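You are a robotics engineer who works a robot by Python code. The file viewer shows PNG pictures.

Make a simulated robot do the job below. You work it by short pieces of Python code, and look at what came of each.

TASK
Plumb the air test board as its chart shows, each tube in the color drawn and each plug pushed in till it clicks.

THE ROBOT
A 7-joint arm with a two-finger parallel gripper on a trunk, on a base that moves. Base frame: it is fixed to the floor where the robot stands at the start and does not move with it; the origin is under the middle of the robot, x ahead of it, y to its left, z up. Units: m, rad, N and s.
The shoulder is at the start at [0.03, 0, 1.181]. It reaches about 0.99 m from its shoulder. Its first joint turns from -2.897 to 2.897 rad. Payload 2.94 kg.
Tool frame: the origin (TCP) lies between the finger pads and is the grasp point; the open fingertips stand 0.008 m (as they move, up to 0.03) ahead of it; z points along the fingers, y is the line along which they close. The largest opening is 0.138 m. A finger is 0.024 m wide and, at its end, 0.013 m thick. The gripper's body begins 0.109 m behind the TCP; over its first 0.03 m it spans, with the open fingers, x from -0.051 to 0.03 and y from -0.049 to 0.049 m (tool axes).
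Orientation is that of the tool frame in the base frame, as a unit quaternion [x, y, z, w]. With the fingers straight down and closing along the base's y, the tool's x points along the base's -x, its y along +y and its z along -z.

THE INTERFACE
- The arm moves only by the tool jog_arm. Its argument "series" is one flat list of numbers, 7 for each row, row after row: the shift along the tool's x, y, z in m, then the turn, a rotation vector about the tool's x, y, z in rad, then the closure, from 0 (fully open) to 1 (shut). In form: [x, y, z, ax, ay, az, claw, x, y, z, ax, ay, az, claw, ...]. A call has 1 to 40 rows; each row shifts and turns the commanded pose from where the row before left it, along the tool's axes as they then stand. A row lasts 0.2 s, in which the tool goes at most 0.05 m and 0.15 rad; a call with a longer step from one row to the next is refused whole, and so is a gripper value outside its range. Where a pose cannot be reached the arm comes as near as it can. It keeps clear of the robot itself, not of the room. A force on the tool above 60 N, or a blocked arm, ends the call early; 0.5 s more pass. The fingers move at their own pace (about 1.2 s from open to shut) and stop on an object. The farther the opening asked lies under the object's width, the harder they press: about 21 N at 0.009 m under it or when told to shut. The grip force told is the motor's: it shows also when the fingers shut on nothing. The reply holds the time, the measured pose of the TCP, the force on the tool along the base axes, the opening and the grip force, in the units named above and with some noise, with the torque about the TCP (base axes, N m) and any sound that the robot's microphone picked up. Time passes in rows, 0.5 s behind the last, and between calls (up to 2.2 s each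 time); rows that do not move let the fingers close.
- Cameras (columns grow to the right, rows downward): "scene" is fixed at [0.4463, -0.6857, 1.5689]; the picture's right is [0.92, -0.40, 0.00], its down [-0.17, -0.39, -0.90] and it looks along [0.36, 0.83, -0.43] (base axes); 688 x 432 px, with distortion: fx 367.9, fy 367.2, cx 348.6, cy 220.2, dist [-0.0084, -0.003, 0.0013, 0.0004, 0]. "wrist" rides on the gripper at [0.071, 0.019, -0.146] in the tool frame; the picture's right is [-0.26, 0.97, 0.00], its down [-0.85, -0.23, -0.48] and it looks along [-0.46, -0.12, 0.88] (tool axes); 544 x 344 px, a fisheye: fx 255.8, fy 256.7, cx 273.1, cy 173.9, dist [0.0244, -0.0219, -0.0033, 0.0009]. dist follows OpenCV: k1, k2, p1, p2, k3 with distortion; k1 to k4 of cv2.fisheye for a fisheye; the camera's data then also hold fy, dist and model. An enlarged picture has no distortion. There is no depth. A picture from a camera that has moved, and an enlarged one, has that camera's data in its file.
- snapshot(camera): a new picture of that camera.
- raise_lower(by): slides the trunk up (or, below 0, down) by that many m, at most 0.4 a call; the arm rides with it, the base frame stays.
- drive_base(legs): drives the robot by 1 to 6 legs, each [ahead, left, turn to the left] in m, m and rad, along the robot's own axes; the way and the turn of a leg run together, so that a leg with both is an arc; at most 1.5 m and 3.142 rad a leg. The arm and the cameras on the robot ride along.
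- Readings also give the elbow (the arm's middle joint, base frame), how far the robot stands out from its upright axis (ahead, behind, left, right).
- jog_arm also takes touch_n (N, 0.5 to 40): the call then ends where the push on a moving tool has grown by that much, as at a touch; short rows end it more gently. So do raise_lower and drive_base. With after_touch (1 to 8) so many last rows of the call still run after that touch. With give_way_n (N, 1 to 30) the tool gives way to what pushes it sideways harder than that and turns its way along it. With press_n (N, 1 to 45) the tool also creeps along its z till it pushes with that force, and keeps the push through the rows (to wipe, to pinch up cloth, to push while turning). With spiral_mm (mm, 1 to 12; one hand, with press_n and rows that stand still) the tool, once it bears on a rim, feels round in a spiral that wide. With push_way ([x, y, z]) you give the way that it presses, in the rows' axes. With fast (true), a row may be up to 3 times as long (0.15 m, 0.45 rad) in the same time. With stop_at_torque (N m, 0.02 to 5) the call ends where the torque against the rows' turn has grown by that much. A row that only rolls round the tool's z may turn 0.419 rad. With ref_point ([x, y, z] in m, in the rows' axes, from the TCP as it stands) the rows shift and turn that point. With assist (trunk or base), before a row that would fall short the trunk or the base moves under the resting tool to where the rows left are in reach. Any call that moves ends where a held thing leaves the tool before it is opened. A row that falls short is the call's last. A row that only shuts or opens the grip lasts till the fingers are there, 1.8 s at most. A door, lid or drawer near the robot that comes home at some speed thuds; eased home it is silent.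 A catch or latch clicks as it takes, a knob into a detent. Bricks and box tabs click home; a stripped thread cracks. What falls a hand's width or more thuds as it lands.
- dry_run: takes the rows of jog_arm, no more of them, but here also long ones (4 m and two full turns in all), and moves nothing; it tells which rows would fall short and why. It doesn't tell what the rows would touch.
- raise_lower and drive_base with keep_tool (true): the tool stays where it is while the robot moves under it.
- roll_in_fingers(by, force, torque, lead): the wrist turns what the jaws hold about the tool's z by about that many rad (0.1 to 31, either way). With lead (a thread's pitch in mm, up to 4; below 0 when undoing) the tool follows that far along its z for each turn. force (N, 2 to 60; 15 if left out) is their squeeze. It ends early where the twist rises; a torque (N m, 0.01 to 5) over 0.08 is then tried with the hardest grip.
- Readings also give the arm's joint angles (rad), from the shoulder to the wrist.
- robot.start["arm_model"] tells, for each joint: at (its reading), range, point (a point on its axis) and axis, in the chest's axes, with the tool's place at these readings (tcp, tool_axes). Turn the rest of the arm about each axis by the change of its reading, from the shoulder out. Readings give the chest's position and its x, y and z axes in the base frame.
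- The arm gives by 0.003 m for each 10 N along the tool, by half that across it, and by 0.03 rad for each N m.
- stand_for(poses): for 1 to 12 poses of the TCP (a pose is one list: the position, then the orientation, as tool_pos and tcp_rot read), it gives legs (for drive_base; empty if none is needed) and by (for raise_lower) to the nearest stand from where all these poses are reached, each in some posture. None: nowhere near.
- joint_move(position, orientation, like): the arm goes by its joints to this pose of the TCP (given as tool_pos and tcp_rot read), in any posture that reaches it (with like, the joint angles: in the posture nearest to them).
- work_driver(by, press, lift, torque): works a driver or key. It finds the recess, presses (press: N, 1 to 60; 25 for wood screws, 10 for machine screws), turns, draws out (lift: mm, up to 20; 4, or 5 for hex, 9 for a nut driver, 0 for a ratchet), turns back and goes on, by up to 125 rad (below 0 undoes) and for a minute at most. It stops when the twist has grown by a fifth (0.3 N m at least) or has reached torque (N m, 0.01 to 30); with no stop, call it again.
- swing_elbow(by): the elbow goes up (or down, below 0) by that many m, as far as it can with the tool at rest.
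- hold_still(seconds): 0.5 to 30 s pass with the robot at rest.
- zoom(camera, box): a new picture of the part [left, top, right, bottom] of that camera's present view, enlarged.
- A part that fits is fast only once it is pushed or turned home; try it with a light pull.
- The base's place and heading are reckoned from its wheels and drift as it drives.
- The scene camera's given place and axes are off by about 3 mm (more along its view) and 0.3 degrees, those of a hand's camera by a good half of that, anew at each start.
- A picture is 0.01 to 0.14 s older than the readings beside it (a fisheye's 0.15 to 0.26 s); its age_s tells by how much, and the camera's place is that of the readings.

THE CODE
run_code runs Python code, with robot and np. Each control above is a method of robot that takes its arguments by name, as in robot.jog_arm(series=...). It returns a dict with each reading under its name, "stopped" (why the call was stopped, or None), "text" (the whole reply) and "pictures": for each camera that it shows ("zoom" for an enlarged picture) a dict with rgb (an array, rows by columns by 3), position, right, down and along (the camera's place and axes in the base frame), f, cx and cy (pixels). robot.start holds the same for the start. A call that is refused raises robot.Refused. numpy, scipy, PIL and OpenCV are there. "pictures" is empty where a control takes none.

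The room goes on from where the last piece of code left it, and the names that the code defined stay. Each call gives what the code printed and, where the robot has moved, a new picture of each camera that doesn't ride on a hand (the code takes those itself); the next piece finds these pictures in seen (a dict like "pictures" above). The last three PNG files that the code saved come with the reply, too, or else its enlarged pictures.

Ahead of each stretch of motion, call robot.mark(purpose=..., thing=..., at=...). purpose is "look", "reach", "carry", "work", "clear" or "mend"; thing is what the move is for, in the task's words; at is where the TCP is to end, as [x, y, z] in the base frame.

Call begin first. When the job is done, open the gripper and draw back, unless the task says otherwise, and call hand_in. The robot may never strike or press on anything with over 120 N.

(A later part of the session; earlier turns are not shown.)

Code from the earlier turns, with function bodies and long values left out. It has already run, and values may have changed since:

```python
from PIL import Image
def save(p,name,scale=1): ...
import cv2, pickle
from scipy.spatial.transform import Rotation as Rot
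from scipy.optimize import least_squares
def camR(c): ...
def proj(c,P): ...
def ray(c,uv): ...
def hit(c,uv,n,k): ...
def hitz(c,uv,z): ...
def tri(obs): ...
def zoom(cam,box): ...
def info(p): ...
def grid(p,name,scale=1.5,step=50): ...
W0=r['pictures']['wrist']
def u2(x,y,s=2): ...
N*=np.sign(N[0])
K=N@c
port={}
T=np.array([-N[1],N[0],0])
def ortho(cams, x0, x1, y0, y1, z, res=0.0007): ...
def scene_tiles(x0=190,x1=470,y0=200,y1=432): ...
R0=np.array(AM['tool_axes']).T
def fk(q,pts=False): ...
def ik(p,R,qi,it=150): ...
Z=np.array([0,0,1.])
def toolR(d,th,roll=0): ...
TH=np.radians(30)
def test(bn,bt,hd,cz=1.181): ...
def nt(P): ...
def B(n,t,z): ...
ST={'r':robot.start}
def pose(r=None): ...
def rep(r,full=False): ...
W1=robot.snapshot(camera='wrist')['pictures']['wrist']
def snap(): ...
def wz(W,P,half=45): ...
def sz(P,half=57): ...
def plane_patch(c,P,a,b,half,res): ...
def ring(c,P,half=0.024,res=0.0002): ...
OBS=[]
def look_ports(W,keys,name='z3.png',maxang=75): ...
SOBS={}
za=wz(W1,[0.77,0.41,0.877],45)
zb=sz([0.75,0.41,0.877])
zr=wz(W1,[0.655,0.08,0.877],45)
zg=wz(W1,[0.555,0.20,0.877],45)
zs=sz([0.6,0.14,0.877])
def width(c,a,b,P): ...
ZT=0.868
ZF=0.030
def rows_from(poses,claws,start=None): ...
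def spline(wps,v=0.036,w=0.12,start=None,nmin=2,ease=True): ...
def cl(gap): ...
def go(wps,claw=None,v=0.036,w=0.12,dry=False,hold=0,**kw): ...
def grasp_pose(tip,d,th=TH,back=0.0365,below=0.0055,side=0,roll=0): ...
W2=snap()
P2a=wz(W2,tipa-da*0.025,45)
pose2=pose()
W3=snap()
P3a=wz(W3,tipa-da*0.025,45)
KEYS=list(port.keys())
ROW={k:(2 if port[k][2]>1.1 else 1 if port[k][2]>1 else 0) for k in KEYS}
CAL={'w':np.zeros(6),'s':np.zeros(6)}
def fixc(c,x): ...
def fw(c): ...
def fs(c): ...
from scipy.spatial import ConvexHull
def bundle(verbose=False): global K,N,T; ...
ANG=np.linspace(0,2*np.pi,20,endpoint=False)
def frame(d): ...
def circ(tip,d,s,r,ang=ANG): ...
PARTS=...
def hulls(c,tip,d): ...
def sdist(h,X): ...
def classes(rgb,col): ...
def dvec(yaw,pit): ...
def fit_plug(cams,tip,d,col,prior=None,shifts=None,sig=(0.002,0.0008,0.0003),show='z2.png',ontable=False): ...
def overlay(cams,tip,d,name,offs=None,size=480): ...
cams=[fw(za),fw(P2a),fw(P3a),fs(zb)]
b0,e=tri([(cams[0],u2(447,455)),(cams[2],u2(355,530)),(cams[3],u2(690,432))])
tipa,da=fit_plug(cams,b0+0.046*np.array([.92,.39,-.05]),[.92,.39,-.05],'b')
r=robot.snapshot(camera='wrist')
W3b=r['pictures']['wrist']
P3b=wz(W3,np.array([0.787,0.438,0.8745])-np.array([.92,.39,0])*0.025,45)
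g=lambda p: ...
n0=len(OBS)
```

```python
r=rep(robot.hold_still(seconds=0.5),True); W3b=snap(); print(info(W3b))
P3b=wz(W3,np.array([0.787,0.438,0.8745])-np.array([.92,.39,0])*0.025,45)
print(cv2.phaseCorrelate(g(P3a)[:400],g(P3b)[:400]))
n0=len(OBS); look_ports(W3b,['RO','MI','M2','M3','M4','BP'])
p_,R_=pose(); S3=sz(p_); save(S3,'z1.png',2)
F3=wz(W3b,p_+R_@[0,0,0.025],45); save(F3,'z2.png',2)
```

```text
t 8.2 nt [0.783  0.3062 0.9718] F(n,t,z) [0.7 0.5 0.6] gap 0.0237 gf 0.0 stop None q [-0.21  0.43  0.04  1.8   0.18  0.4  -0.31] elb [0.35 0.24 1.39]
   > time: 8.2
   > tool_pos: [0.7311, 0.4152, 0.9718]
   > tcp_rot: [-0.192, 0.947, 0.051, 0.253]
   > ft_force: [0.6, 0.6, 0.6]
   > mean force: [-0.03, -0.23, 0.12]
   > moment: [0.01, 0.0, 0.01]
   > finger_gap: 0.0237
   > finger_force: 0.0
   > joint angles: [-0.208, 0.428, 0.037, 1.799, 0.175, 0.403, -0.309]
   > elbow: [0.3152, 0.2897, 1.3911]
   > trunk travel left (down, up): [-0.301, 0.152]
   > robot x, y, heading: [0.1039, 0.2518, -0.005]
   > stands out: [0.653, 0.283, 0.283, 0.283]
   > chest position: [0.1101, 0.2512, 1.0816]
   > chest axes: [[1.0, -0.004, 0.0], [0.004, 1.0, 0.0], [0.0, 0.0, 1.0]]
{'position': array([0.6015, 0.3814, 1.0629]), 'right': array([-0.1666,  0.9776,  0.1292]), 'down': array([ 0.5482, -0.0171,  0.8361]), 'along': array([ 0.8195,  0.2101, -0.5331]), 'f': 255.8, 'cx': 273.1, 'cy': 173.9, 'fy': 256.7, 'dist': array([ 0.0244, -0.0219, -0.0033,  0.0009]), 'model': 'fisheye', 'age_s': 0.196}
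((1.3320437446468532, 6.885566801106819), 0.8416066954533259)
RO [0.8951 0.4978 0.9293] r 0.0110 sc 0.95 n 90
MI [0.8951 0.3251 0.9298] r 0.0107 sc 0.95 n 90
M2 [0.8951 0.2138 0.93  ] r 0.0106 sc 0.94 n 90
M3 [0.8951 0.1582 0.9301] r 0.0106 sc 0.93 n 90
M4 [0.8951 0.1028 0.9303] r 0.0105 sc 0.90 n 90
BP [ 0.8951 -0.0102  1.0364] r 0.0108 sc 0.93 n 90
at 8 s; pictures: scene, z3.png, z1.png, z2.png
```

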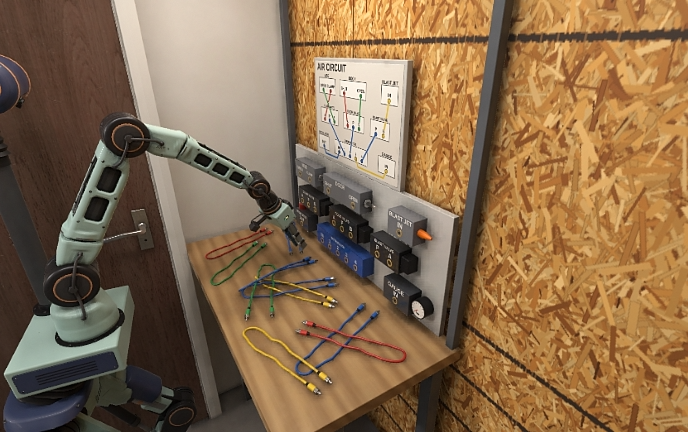

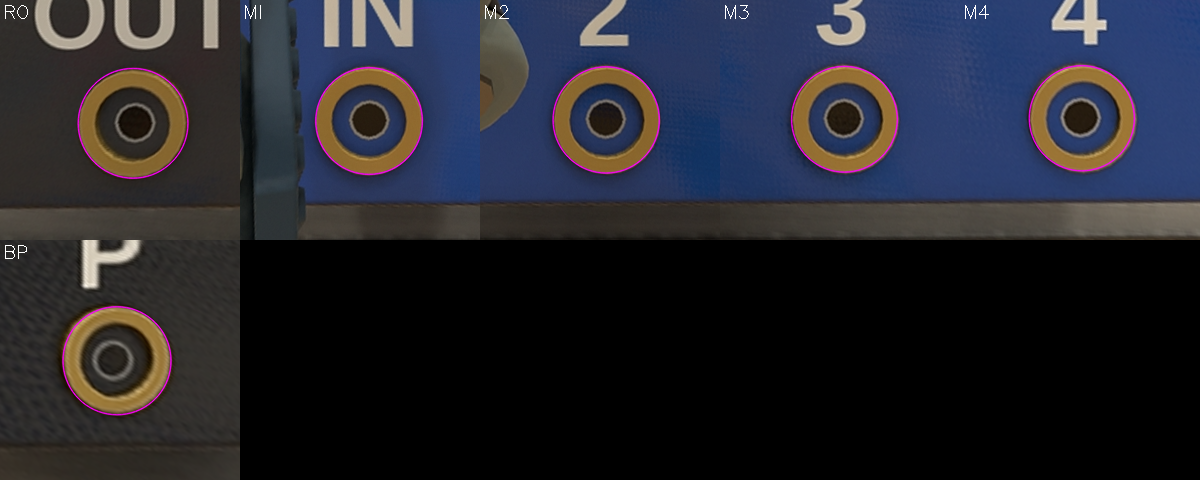

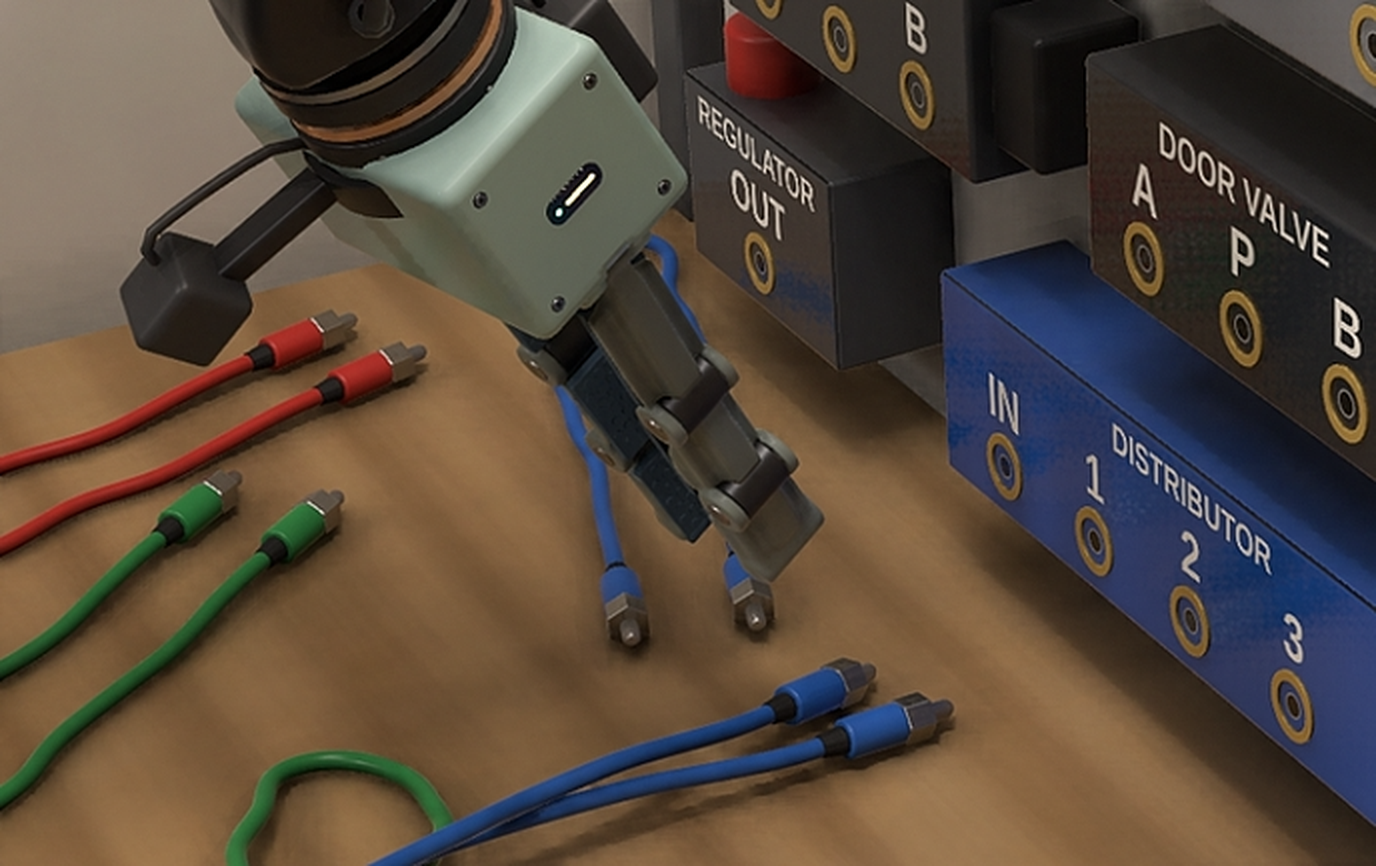

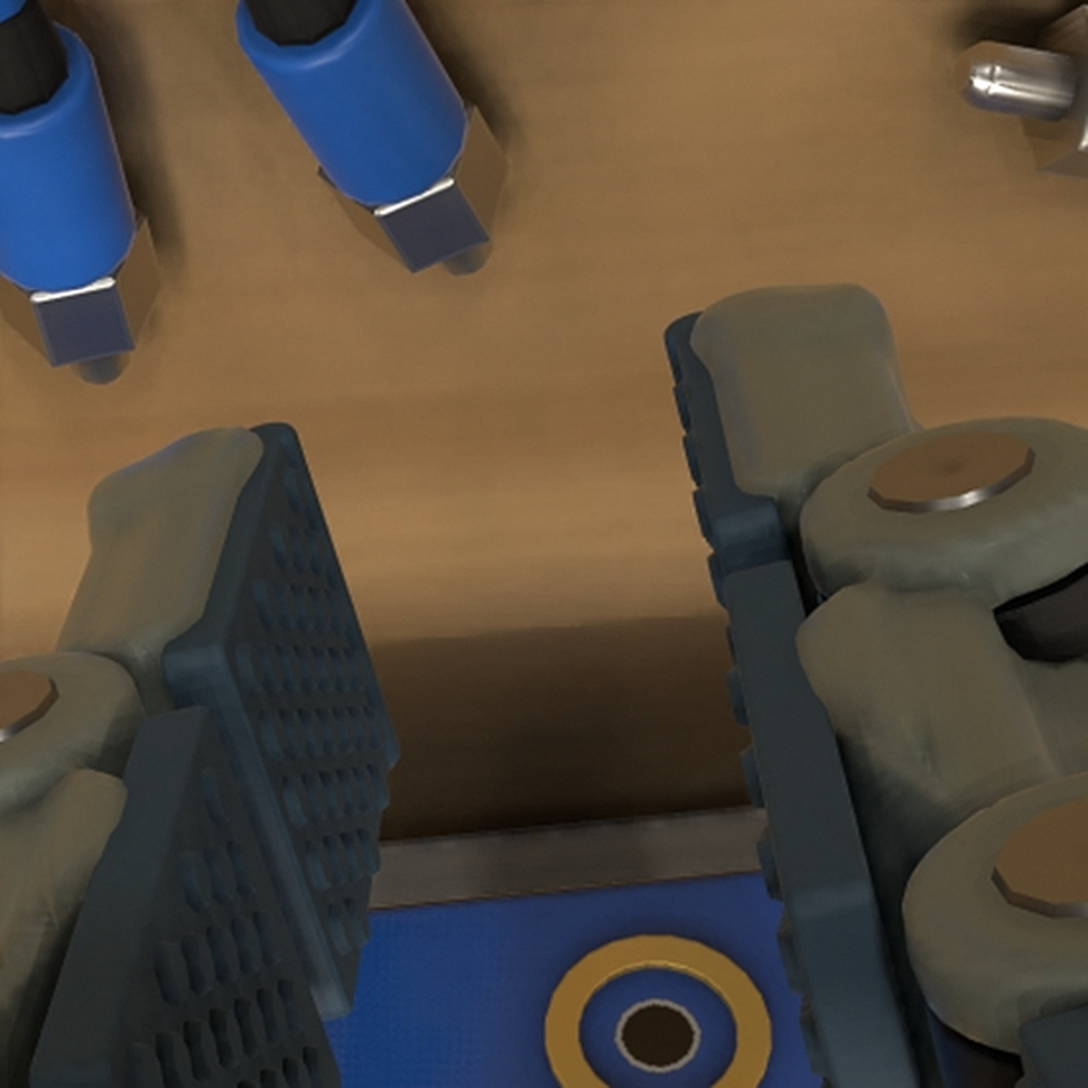

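```python
def totool(c,pR=None):
    p,R=pR or pose(); c2=dict(c); c2['position']=R.T@(np.array(c['position'])-p)
    for k in('right','down','along'): c2[k]=R.T@np.array(c[k])
    return c2
# precise nominal mount from several poses
ct=totool(F3); print(info(ct))
for nm,uv in [('L near',(292,425)),('R near',(665,325))]:
    print(nm,hit(ct,u2(*uv),[1,0,0],0.012),hit(totool(fw(F3)),u2(*uv),[1,0,0],0.012))
print('L far',hit(ct,u2(399,757),[1,0,0],-0.012),hit(totool(fw(F3)),u2(399,757),[1,0,0],-0.012))
cs=totool(fs(S3))
print('outer corners scene',hit(cs,u2(771,585),[0,1,0],-0.024),hit(cs,u2(824,517),[0,1,0],-0.024),'inner far finger',hit(cs,u2(694,543),[0,1,0],0.012))
print(tri([(totool(fw(F3)),u2(665,325)),(cs,u2(694,543))]))
```

```text
{'position': array([ 0.0695,  0.0193, -0.1451]), 'right': array([-0.2616,  0.9653,  0.0008]), 'down': array([-0.8488, -0.2297, -0.4762]), 'along': array([-0.4594, -0.1252,  0.8793]), 'f': 1496.4, 'cx': 274.1, 'cy': 420.8, 'age_s': 0.196}
L near [ 0.012  -0.0125  0.0254] [ 0.012  -0.0109  0.024 ]
R near [0.012  0.0107 0.0261] [0.012  0.0124 0.0244]
L far [-0.012  -0.0129  0.0272] [-0.012  -0.0114  0.0256]
outer corners scene [ 0.0104 -0.024   0.0329] [-0.0148 -0.024   0.0314] inner far finger [0.0096 0.012  0.0336]
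(array([0.0093, 0.0119, 0.0334]), [0.0003, 0.0003])
at 8 s; pictures: none, as the robot has not moved
```

```python
R1=Rot.from_quat([0.002,1,0,0]).as_matrix()
print(totool(W0,pose(robot.start))['position'])
print(totool(W1,(np.array([0.5541,0.0971,0.9999]),R1))['position'])
print(totool(W2,pose2)['position'])
print(totool(W3b)['position'])
for W,pr in [(W0,pose(robot.start)),(W2,pose2),(W3b,pose())]:
    print('base diff',W['position']-(pr[0]+pr[1]@[0.071,0.0205,-0.146]))
r=ST['r']; pf,Rf=fk(np.array(r['joint angles'])); Rc=np.array(r['chest axes']).T
print(np.array(r['chest position'])+Rc@pf, r['tool_pos'], Rot.from_matrix((Rc@Rf)@pose()[1].T).as_rotvec())
print(r['tcp_rot'],type(r['tcp_rot']),repr(W3b['position'][0]),repr(W3b['right'][0]))
```

```text
[ 0.0707  0.0207 -0.1457]
[ 0.0707  0.0191 -0.1451]
[ 0.0682  0.0201 -0.1456]
[ 0.0695  0.0193 -0.1451]
base diff [ 0.0003  0.0002 -0.0003]
base diff [0.0026 0.0007 0.0011]
base diff [ 0.0021 -0.0004 -0.    ]
[0.731  0.415  0.9731] [0.7311, 0.4152, 0.9718] [ 0.002  -0.001  -0.0002]
[-0.192, 0.947, 0.051, 0.253] <class 'list'> np.float64(0.6015) np.float64(-0.1666)
at 8 s; pictures: none, as the robot has not moved
```

```python
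MNT_R=R0.T@camR(W0).T   # camera axes in tool frame (columns)
u_,s_,vt_=np.linalg.svd(MNT_R); MNT_R=u_@vt_; MNT_P=np.array([0.0707,0.0207,-0.1457])
def campose(c):
    Rc=camR(c).T; u_,s_,vt_=np.linalg.svd(Rc); R=u_@vt_@MNT_R.T; return np.array(c['position'])-R@MNT_P,R
def pose(r=None):
    if r is not None: return np.array(r['tool_pos'],float),Rot.from_quat(r['tcp_rot']).as_matrix()
    ST['W']=snap(); return campose(ST['W'])
def rep(r,full=False):
    ST['r']=r; p,R=pose()
    print('t',r['time'],'nt',nt(p),'d_read',((np.array(r['tool_pos'])-p)*1000).round(1),'F',nt(np.array(r['ft_force'])).round(1),'gap',r['finger_gap'],'gf',r['finger_force'],'stop',r['stopped'],'q',np.round(r['joint angles'],2),'elb',nt(np.array(r['elbow'])).round(2))
    for l in r['text'].split('\n'):
        if full or not any(l.startswith(k) for k in ['time','tool_pos','tcp_rot','ft_force','moment','finger_','joint angles','elbow','trunk travel','robot x','stands out','chest','joints allow']): print('   >',l)
    return r
FING=[]  # camera-frame rays to pad corners
cc=lambda c,uv: camR(c)@ray(c,uv)[1]
FING=[(cc(F3,u2(292,425)),cc(F3,u2(665,325)),cc(F3,u2(399,757)))]
LAG={tuple(np.round(W['position'],5)) for W in (W1,W2,W3)}
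def bundle(verbose=False):
    global N,T,K
    vk=[tuple(np.round(o[1]['position'],5)) for o in OBS]; views=sorted(set(vk),key=vk.index); vi=[views.index(v) for v in vk]; nv=len(views)
    SV=np.array([[.0012]*3+[.002]*3 if v in LAG else [.0004]*3+[.0008]*3 for v in views])
    x0=np.r_[np.arctan2(N[1],N[0]),K,[np.mean([port[k][2] for k in KEYS if ROW[k]==j]) for j in range(3)],[port[k]@T for k in KEYS],CAL['w'],CAL['s'],np.zeros(6*nv)]
    ki=np.array([KEYS.index(o[0]) for o in OBS]); vi=np.array(vi); rw=np.array([ROW[k] for k in KEYS])
    Rw=np.array([camR(o[1]).T for o in OBS]); Ow=np.array([o[1]['position'] for o in OBS]); Dw=np.array([camR(o[1])@ray(o[1],o[2])[1] for o in OBS])
    ks=np.array([KEYS.index(k) for k in SOBS]); cs=list(SOBS.values()); Rs=camR(cs[0][0]).T; Os=np.array(cs[0][0]['position']); Ds=np.array([camR(c)@ray(c,uv)[1] for c,uv in cs])
    def PP(x):
        n=np.array([np.cos(x[0]),np.sin(x[0]),0]);t=np.array([-n[1],n[0],0]); return x[1]*n+x[5:25,None]*t+x[2+rw][:,None]*Z,n,t
    def res(x,raw=False):
        P,n,t=PP(x); V=x[37:].reshape(-1,6); X=x[25:31]+V[vi]
        o=Ow+np.einsum('ijk,ik->ij',Rw,X[:,:3]); d=np.einsum('ijk,ik->ij',Rw,Rot.from_rotvec(X[:,3:]).apply(Dw)); d/=np.linalg.norm(d,axis=1)[:,None]
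        v=P[ki]-o; e=v-d*(v*d).sum(1)[:,None]; D=np.linalg.norm(v,axis=1)
        o=Os+Rs@x[31:34]; d=Rot.from_rotvec(x[34:37]).apply(Ds)@Rs.T; d/=np.linalg.norm(d,axis=1)[:,None]; v=P[ks]-o; es=v-d*(v*d).sum(1)[:,None]
        o=MNT_P+MNT_R@x[25:28]; F=[]
        for f in FING[0]:
            dd=MNT_R@Rot.from_rotvec(x[28:31]).apply(f); F.append(o+dd*(0.029-o[2])/dd[2])
        ef=[(F[0][1]+F[1][1])/2/0.0003,(F[0][0]+F[2][0])/2/0.0007]
        if raw: return e,es,V,F
        return np.r_[(e/(0.00003+0.0005*D)[:,None]).ravel(),es.ravel()/0.00015,x[25:28]/0.0015,x[28:31]/0.003,x[31:34]/0.004,x[34:37]/0.006,(V/SV).ravel(),ef]
    s=least_squares(res,x0,loss='soft_l1',f_scale=2,x_scale=0.001); x=s.x
    P,N,T=PP(x); K=x[1]; port.update(dict(zip(KEYS,P))); CAL['w']=x[25:31]; CAL['s']=x[31:37]
    sd=np.sqrt(np.diag(np.linalg.inv(s.jac.T@s.jac))); e,es,V,F=res(x,True)
    print('head %.2f K %.4f'%(np.degrees(x[0]),K),'rows',x[2:5],'sd',sd[:5],'\nw',CAL['w'],sd[25:31],'\ns',CAL['s'],'cost %.1f'%s.cost,len(s.fun),'rms',e.std().round(5),es.std().round(5),'V',V.std(0))
    if verbose: print(V*1000); print(np.array(F)); print({k:float(round(x[5+i],4)) for i,k in enumerate(KEYS)})
OBS[:]=[o for o in OBS if o[3]>=80]
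bundle(True)
cams=[fw(za),fw(P2a),fw(P3b),fs(zb)]
tipa,da=fit_plug(cams,tipa,da,'b',shifts=[.0015,.001,.0003,.0015])
pg,Rg=grasp_pose(tipa,da,side=0.002)
print(nt(pg),'corner z',(pg+Rg@[.012,0,ZF])[2])
```

```text
head 8.29 K 0.8949 rows [0.9302 1.0363 1.1424] sd [0.0023 0.0016 0.0013 0.0011 0.0011] 
w [-0.0002  0.0004 -0.0007  0.0002  0.0001  0.0016] [0.0004 0.0006 0.0014 0.0018 0.0018 0.0013] 
s [-0.      0.0018 -0.0005  0.0072  0.0005  0.0029] cost 21.5 185 rms 0.0001 9e-05 V [0.0004 0.0004 0.0002 0.0016 0.0004 0.0007]
[[ 0.2783  0.8371 -0.1828 -1.4699  0.0081  0.6074]
 [-0.6163 -0.1253  0.0382  2.4159 -0.6847 -1.0745]
 [ 0.1835  0.3083 -0.5577 -1.4742  0.3078  0.6894]
 [ 0.0509 -0.0963  0.0244  0.1361  0.1002  0.0754]]
[[ 0.0119 -0.0119  0.029 ]
 [ 0.0121  0.012   0.029 ]
 [-0.0119 -0.0121  0.029 ]]
{'VO': 0.4861, 'VC': 0.4048, 'DS': 0.2679, 'DO': 0.1158, 'CA': 0.4782, 'CP': 0.4254, 'CB': 0.3723, 'RO': 0.4966, 'DA': 0.2352, 'DP': 0.1823, 'DB': 0.1296, 'MI': 0.324, 'M1': 0.2684, 'M2': 0.2127, 'M3': 0.157, 'M4': 0.1013, 'BP': -0.0121, 'BA': -0.0687, 'JI': -0.1019, 'GI': -0.101}
tip [0.7989 0.4337 0.8706] nt [0.853  0.314  0.8706] yaw(board) 20.5 pitch -7.8 sd [0.6 0.3 0.6] [0.1 0.3] ex [10.21 -2.48 -0.14 -0.21 -2.64 -0.22 -0.85  0.1  -0.17 -9.1  -5.59 -0.57] cost 958
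[0.8175 0.3029 0.9024] corner z 0.8701013177142777
at 8 s; pictures: z2.png
```

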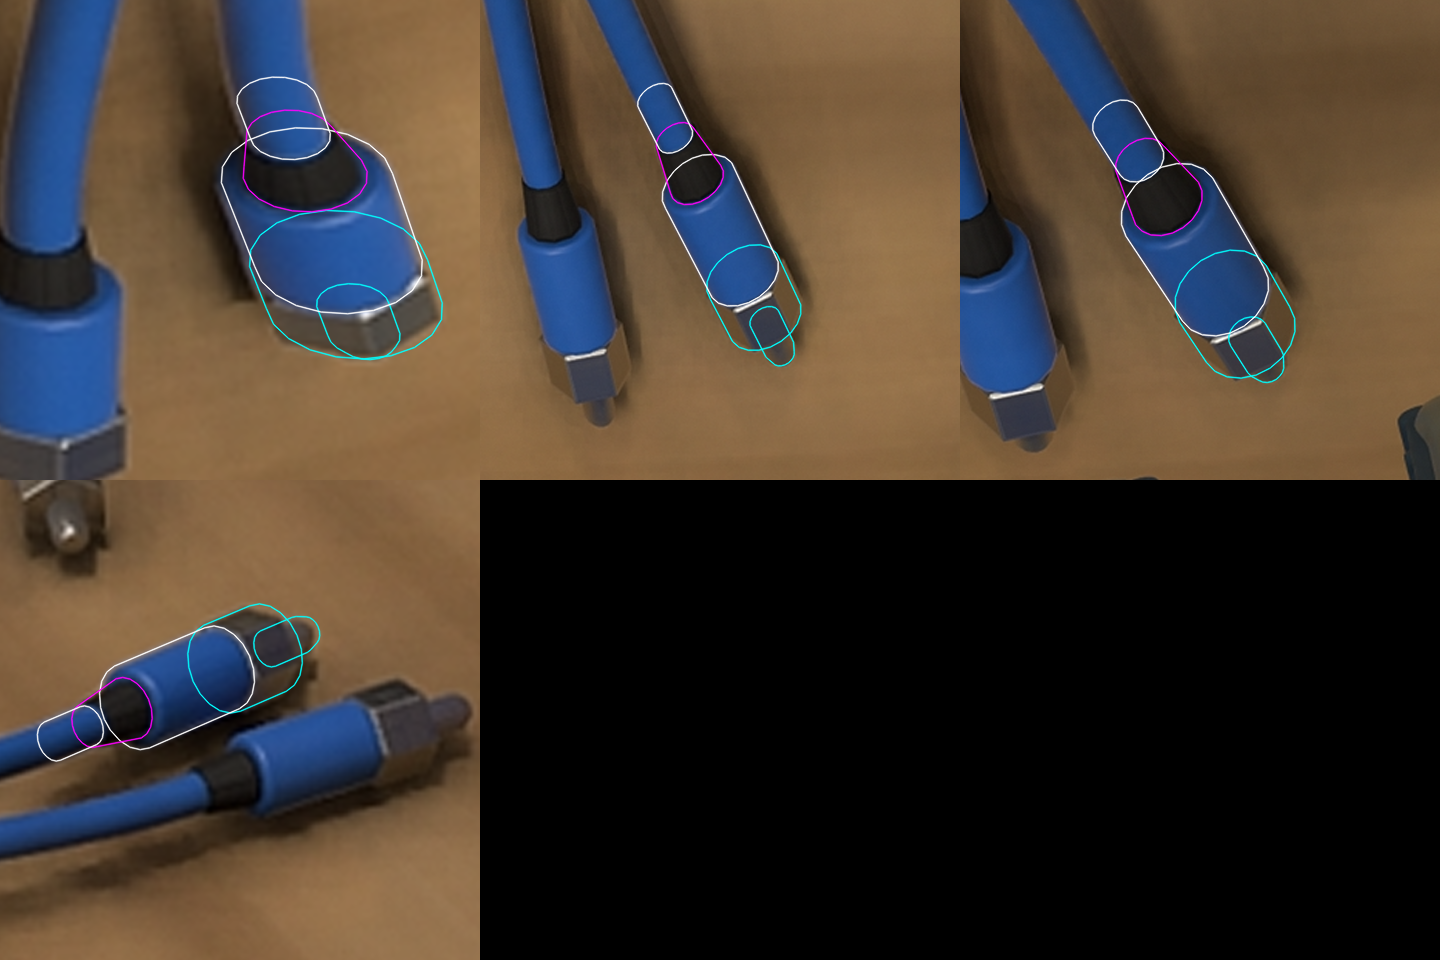

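```python
import inspect
FITW=0.2
def fit_plug(cams,tip,d,col,prior=None,shifts=None,sig=(0.002,0.0008,0.0003),show='z2.png',ontable=False):
    d=np.array(d,float); d/=np.linalg.norm(d); x=np.r_[tip-d*0.03,np.arctan2(d[1],d[0]),np.arcsin(d[2]),np.zeros(3*len(cams))]
    CLS=[classes(c['rgb'],col) for c in cams]
    shifts=shifts or [0.0003 if c['position'][2]<1.5 else 0.001 for c in cams]
    def unpack(x): d=dvec(x[3],x[4]); return x[:3]+d*0.03,d
    for sgm in sig:
        tip,d=unpack(x); D=[]
        for j,(c,(m,k,ig)) in enumerate(zip(cams,CLS)):
            pxm=np.linalg.norm(proj(c,x[:3]+0.001*np.array(c['right']))-proj(c,x[:3]))*1000; s=max(sgm*pxm,0.8); off=x[5+3*j:7+3*j]*pxm
            H=[(n,h+off) for n,h in hulls(c,tip,d)]; allp=np.vstack([h for n,h in H]); lo=np.maximum(allp.min(0)-4*s,0).astype(int); hi=np.minimum(allp.max(0)+4*s,[m.shape[1]-1,m.shape[0]-1]).astype(int)
            st=max(1,int(s*0.8)); yy,xx=np.mgrid[lo[1]:hi[1]:st,lo[0]:hi[0]:st]; X=np.c_[xx.ravel(),yy.ravel()].astype(float)
            sd=np.min([sdist(h,X) for n,h in H if n in('col','blk')],0); ok=(sd<2.5*s)&~ig[yy.ravel(),xx.ravel()]
            uvt=proj(c,np.vstack([circ(tip,d,s_,.005) for s_ in(.057,.085)]))+off; ok&=(sdist(uvt[ConvexHull(uvt).vertices],X)>0)|(np.min([sdist(h,X) for n,h in H if n in('blk',)],0)<0)
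            X=X[ok]; ii=(X[:,1].astype(int),X[:,0].astype(int)); wv=(~ig).astype(np.float32); den=cv2.GaussianBlur(wv,(0,0),s)+1e-6
            D.append((c,X,(cv2.GaussianBlur(m*wv,(0,0),s)/den)[ii],(cv2.GaussianBlur(k*wv,(0,0),s)/den)[ii],s,pxm,st))
        def res(x):
            tip,d=unpack(x); r=[]
            for j,(c,X,m,k,s,pxm,st) in enumerate(D):
                ex=x[5+3*j:8+3*j]; a=np.zeros(len(X)); b=np.zeros(len(X))
                for n,h in hulls(c,tip,d):
                    w=1/(1+np.exp(np.clip((sdist(h,X-ex[:2]*pxm)-(ex[2]*pxm if n=='col' else 0))*1.65/np.hypot(s,.6),-30,30)))
                    a=a*(1-w)+w*(n=='col'); b=b*(1-w)+w*(n=='blk')
                wt=st/pxm/0.0003*FITW*np.sqrt(sgm/0.0003)*min(1,pxm/5000)**.5
                r+=[(a-m)*wt,(b-k)*wt*0.5,ex/np.array([shifts[j],shifts[j],0.0003])]
            if ontable:
                low=min((tip-d*.010)[2],(tip-d*.04)[2])-0.0065; r.append([(low-ZT)/0.0006])
            if prior: r.append(prior(tip,d))
            return np.concatenate(r)
        sol=least_squares(res,x,x_scale=np.r_[[.001]*3,.03,.03,[.001]*(3*len(cams))],max_nfev=12); x=sol.x
    tip,d=unpack(x); sd=np.sqrt(np.diag(np.linalg.pinv(sol.jac.T@sol.jac)))
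    print('tip',tip,'nt',nt(tip),'yaw(board) %.1f pitch %.1f'%(np.degrees(np.arctan2(d@T,d@N)),np.degrees(x[4])),'low %.4f'%(min((tip-d*.010)[2],(tip-d*.04)[2])-0.0065),'sd',(sd[:3]*1000).round(1),np.degrees(sd[3:5]).round(1),'ex',(x[5:]*1000).round(2),'cost %.0f'%sol.cost)
    if show: overlay(cams,tip,d,show,[x[5+3*j:7+3*j]*D[j][5] for j in range(len(cams))])
    return tip,d
PARTS=[('nip',[(0,.001),(.001,.0021),(.003,.00275),(.010,.00275)]),('nut',[(.010,.0069),(.020,.0069)]),('col',[(.020,.0064),(.0393,.0064),(.040,.0057)]),('blk',[(.040,.0046),(.049,.0032)]),('col',[(.049,.003),(.058,.003)])]
tipa,da=fit_plug(cams,np.array([0.7914,0.4348,0.8773]),da,'b',shifts=[.0015,.001,.0003,.0015])
cr=[fw(zr),fs(zs)]
for a,b,dd in [((442,283),(860,585),(-.77,.64,0)),((765,443),(940,478),(-.72,.69,0))]:
    t_,_=tri([(cr[0],u2(*a)),(cr[1],u2(*b))]); fit_plug(cr,t_,dd,'r',shifts=[.001,.0015],show='z1.png')
```

```text
tip [0.7902 0.4309 0.8787] nt [0.8441 0.3125 0.8787] yaw(board) 20.1 pitch -10.4 low 0.8740 sd [1.  0.5 1.1] [0.8 1.4] ex [ 0.62 -1.73 -0.18  0.74  0.25 -0.23 -0.14  0.03 -0.22 -0.82 -0.2  -0.15] cost 10
tip [0.6203 0.0803 0.8817] nt [ 0.6254 -0.01    0.8817] yaw(board) 127.6 pitch -1.4 low 0.8755 sd [1.3 1.  1.8] [1.5 2.1] ex [-0.29 -0.47 -0.1   0.65 -0.92 -0.05] cost 3
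tip [0.6474 0.1072 0.8816] nt [0.6561 0.0128 0.8816] yaw(board) 125.4 pitch -1.5 low 0.8753 sd [1.4 1.  1.8] [1.7 2.3] ex [-0.29 -0.43 -0.07  0.56 -0.94 -0.05] cost 3
at 8 s; pictures: z2.png, z1.png
```

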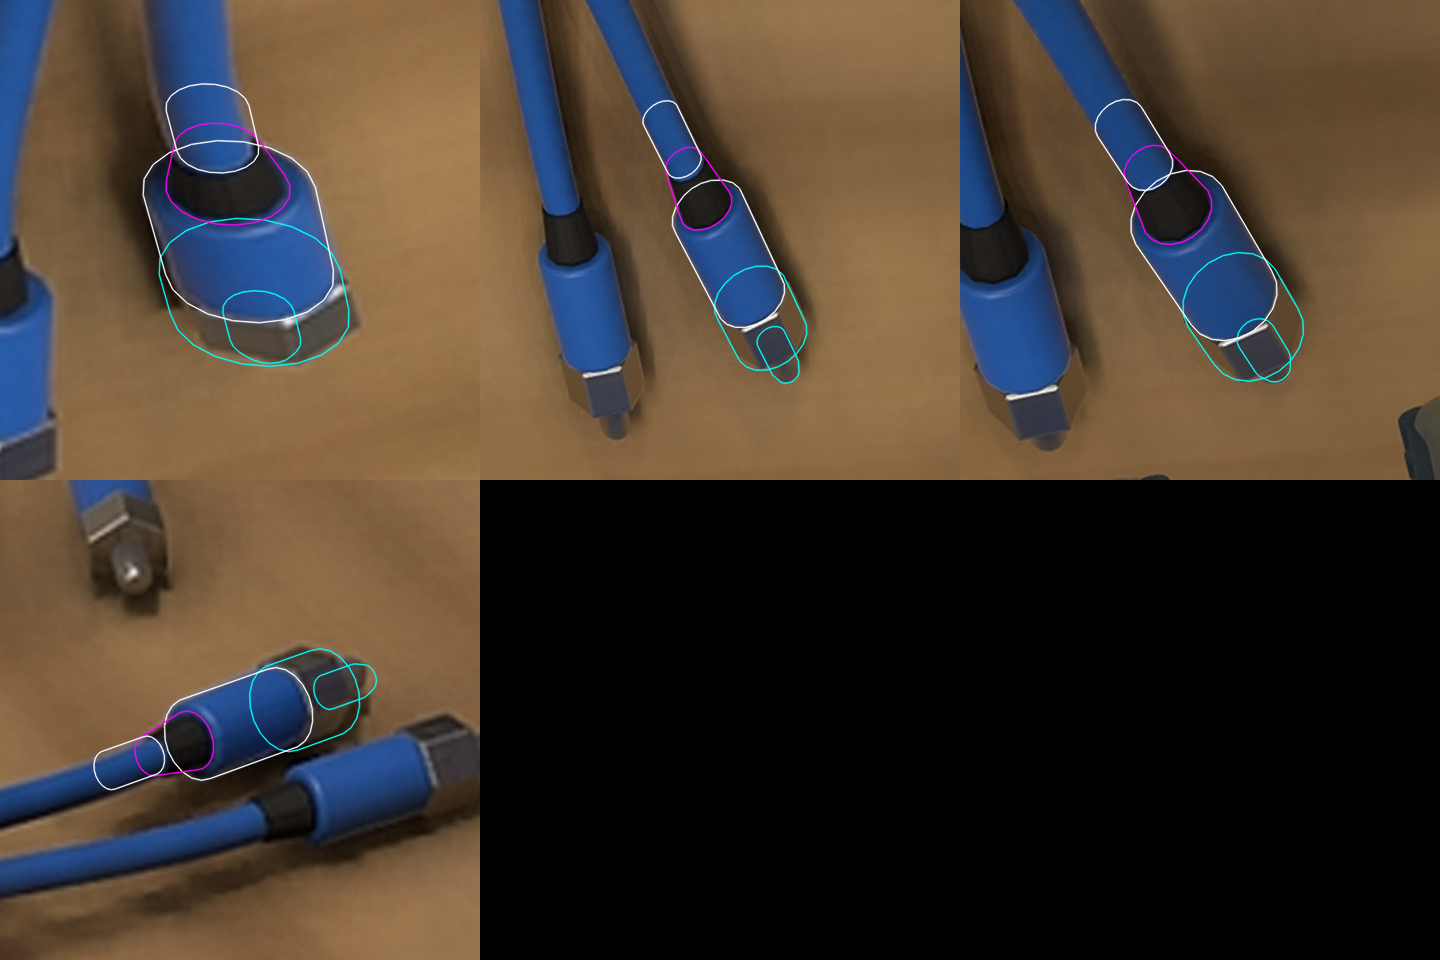

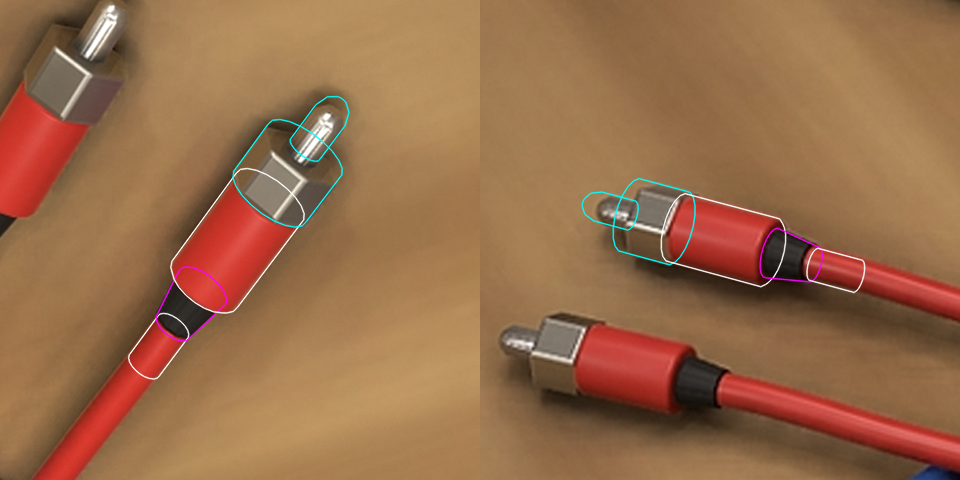

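```python
c=fw(zg); zc=0.8815
a=hitz(c,u2(131,919),zc); dd=hitz(c,u2(479,906),zc+.006)-hitz(c,u2(231,907),zc+.0064); dd[2]=0; dd/=np.linalg.norm(dd)
print([round((hitz(c,u2(*uv),z)-a)@dd,4) for uv,z in [((231,907),zc+.0064),((302,905),zc+.0064),((479,906),zc+.0058),((212,868),zc),((298,852),zc)]])
a=hitz(c,u2(186,213),zc); dd=hitz(c,u2(580,262),zc+.006)-hitz(c,u2(286,213),zc+.0074); dd[2]=0; dd/=np.linalg.norm(dd)
print([round((hitz(c,u2(*uv),z)-a)@dd,4) for uv,z in [((286,213),zc+.0074),((377,228),zc+.0074),((580,262),zc+.0058),((661,282),zc+.0032)]])
c=fw(zr); a=hitz(c,u2(765,439),zc); dd=hitz(c,u2(655,596),zc+.0064)-hitz(c,u2(700,528),zc+.0064); dd[2]=0; dd/=np.linalg.norm(dd)
print([round((hitz(c,u2(*uv),z)-a)@dd,4) for uv,z in [((700,528),zc+.0064),((655,596),zc+.0064),((557,733),zc+.0058),((519,775),zc+.0032)]])
print(width(fw(zg),(390,854),(392,966),hitz(fw(zg),u2(390,910),zc)),width(fw(zg),(255,852),(257,976),hitz(fw(zg),u2(255,910),zc)))
```

```text
[np.float64(0.0094), np.float64(0.0173), np.float64(0.0373), np.float64(0.0085), np.float64(0.018)]
[np.float64(0.0079), np.float64(0.017), np.float64(0.0383), np.float64(0.0479)]
[np.float64(0.0092), np.float64(0.0186), np.float64(0.0392), np.float64(0.0477)]
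0.012586428108615213 0.013930334534239848
at 8 s; pictures: none, as the robot has not moved
```

```python
PARTS=[('nip',[(0,.001),(.001,.0021),(.003,.0027),(.009,.0027)]),('nut',[(.009,.0066),(.018,.0066)]),('col',[(.018,.00625),(.0378,.00625),(.0385,.0056)]),('blk',[(.0385,.0045),(.0475,.0031)]),('col',[(.0475,.0029),(.058,.0029)])]
ZT=0.8745
def grasp_pose(tip,d,th=TH,back=0.035,below=0.0058,side=0,roll=0):
    d=np.array(d,float);d/=np.linalg.norm(d); R=toolR(d,th,roll); up=Z-d*(d@Z); up/=np.linalg.norm(up); up=Rot.from_rotvec(d*roll).apply(up)
    c=tip-d*back-up*below+side*R[:,1]
    return c-R@np.array([0.012,0,ZF]),R
tipa,da=fit_plug(cams,tipa,da,'b',shifts=[.0015,.001,.0003,.0015],show=None)
tb,db=fit_plug(cams,tipa+np.array([0.008,-0.035,0]),[.99,.1,-.1],'b',shifts=[.0015,.001,.0003,.0015],show=None)
pg,Rg=grasp_pose(tipa,da,side=0.002)
robot.mark(purpose='reach',thing='blue tube plug',at=list(pg))
go([(pg+Z*0.022,Rg)],claw=cl(0.021),v=0.025,hold=2)
W4=ST['W']; P4a=wz(W4,tipa-da*0.025,45); S4=sz(tipa); save(P4a,'z1.png',2); save(S4,'z3.png',2)
tipa,da=fit_plug([fw(P2a),fw(P3b),fw(P4a),fs(zb)],tipa,da,'b',shifts=[.001,.0003,.0002,.0015])
```

```text
tip [0.7888 0.4301 0.8789] nt [0.8426 0.3119 0.8789] yaw(board) 20.1 pitch -10.6 low 0.8743 sd [1.  0.5 1.1] [0.8 1.4] ex [ 0.57 -1.71 -0.15  0.75  0.26 -0.17 -0.14  0.03 -0.16 -0.75 -0.14 -0.13] cost 8
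tip [0.803  0.3991 0.8805] nt [0.8522 0.2792 0.8805] yaw(board) 4.9 pitch -5.4 low 0.8749 sd [1.  0.4 1. ] [0.7 1.5] ex [ 0.49 -1.39 -0.17  0.92  0.28 -0.19 -0.14  0.01 -0.18 -0.73 -0.35 -0.17] cost 10
t 9.5 nt [0.8107 0.3007 0.9333] d_read [-2.6  0.5  0. ] F [-1.2  0.7 -0.1] gap 0.0203 gf 0.1 stop None q [-0.2   0.63  0.03  1.52  0.12  0.67 -0.36] elb [0.42 0.24 1.35]
   > mean force: [-0.1, -0.26, 0.12]
tip [0.7886 0.4297 0.8781] nt [0.8423 0.3115 0.8781] yaw(board) 19.7 pitch -11.7 low 0.8736 sd [1.1 0.4 1.3] [0.7 1.4] ex [ 0.91  0.52 -0.16 -0.06  0.13 -0.14 -0.01 -0.09 -0.18 -0.69 -0.42 -0.12] cost 7
at 10 s; pictures: scene, z1.png, z3.png, z2.png
```

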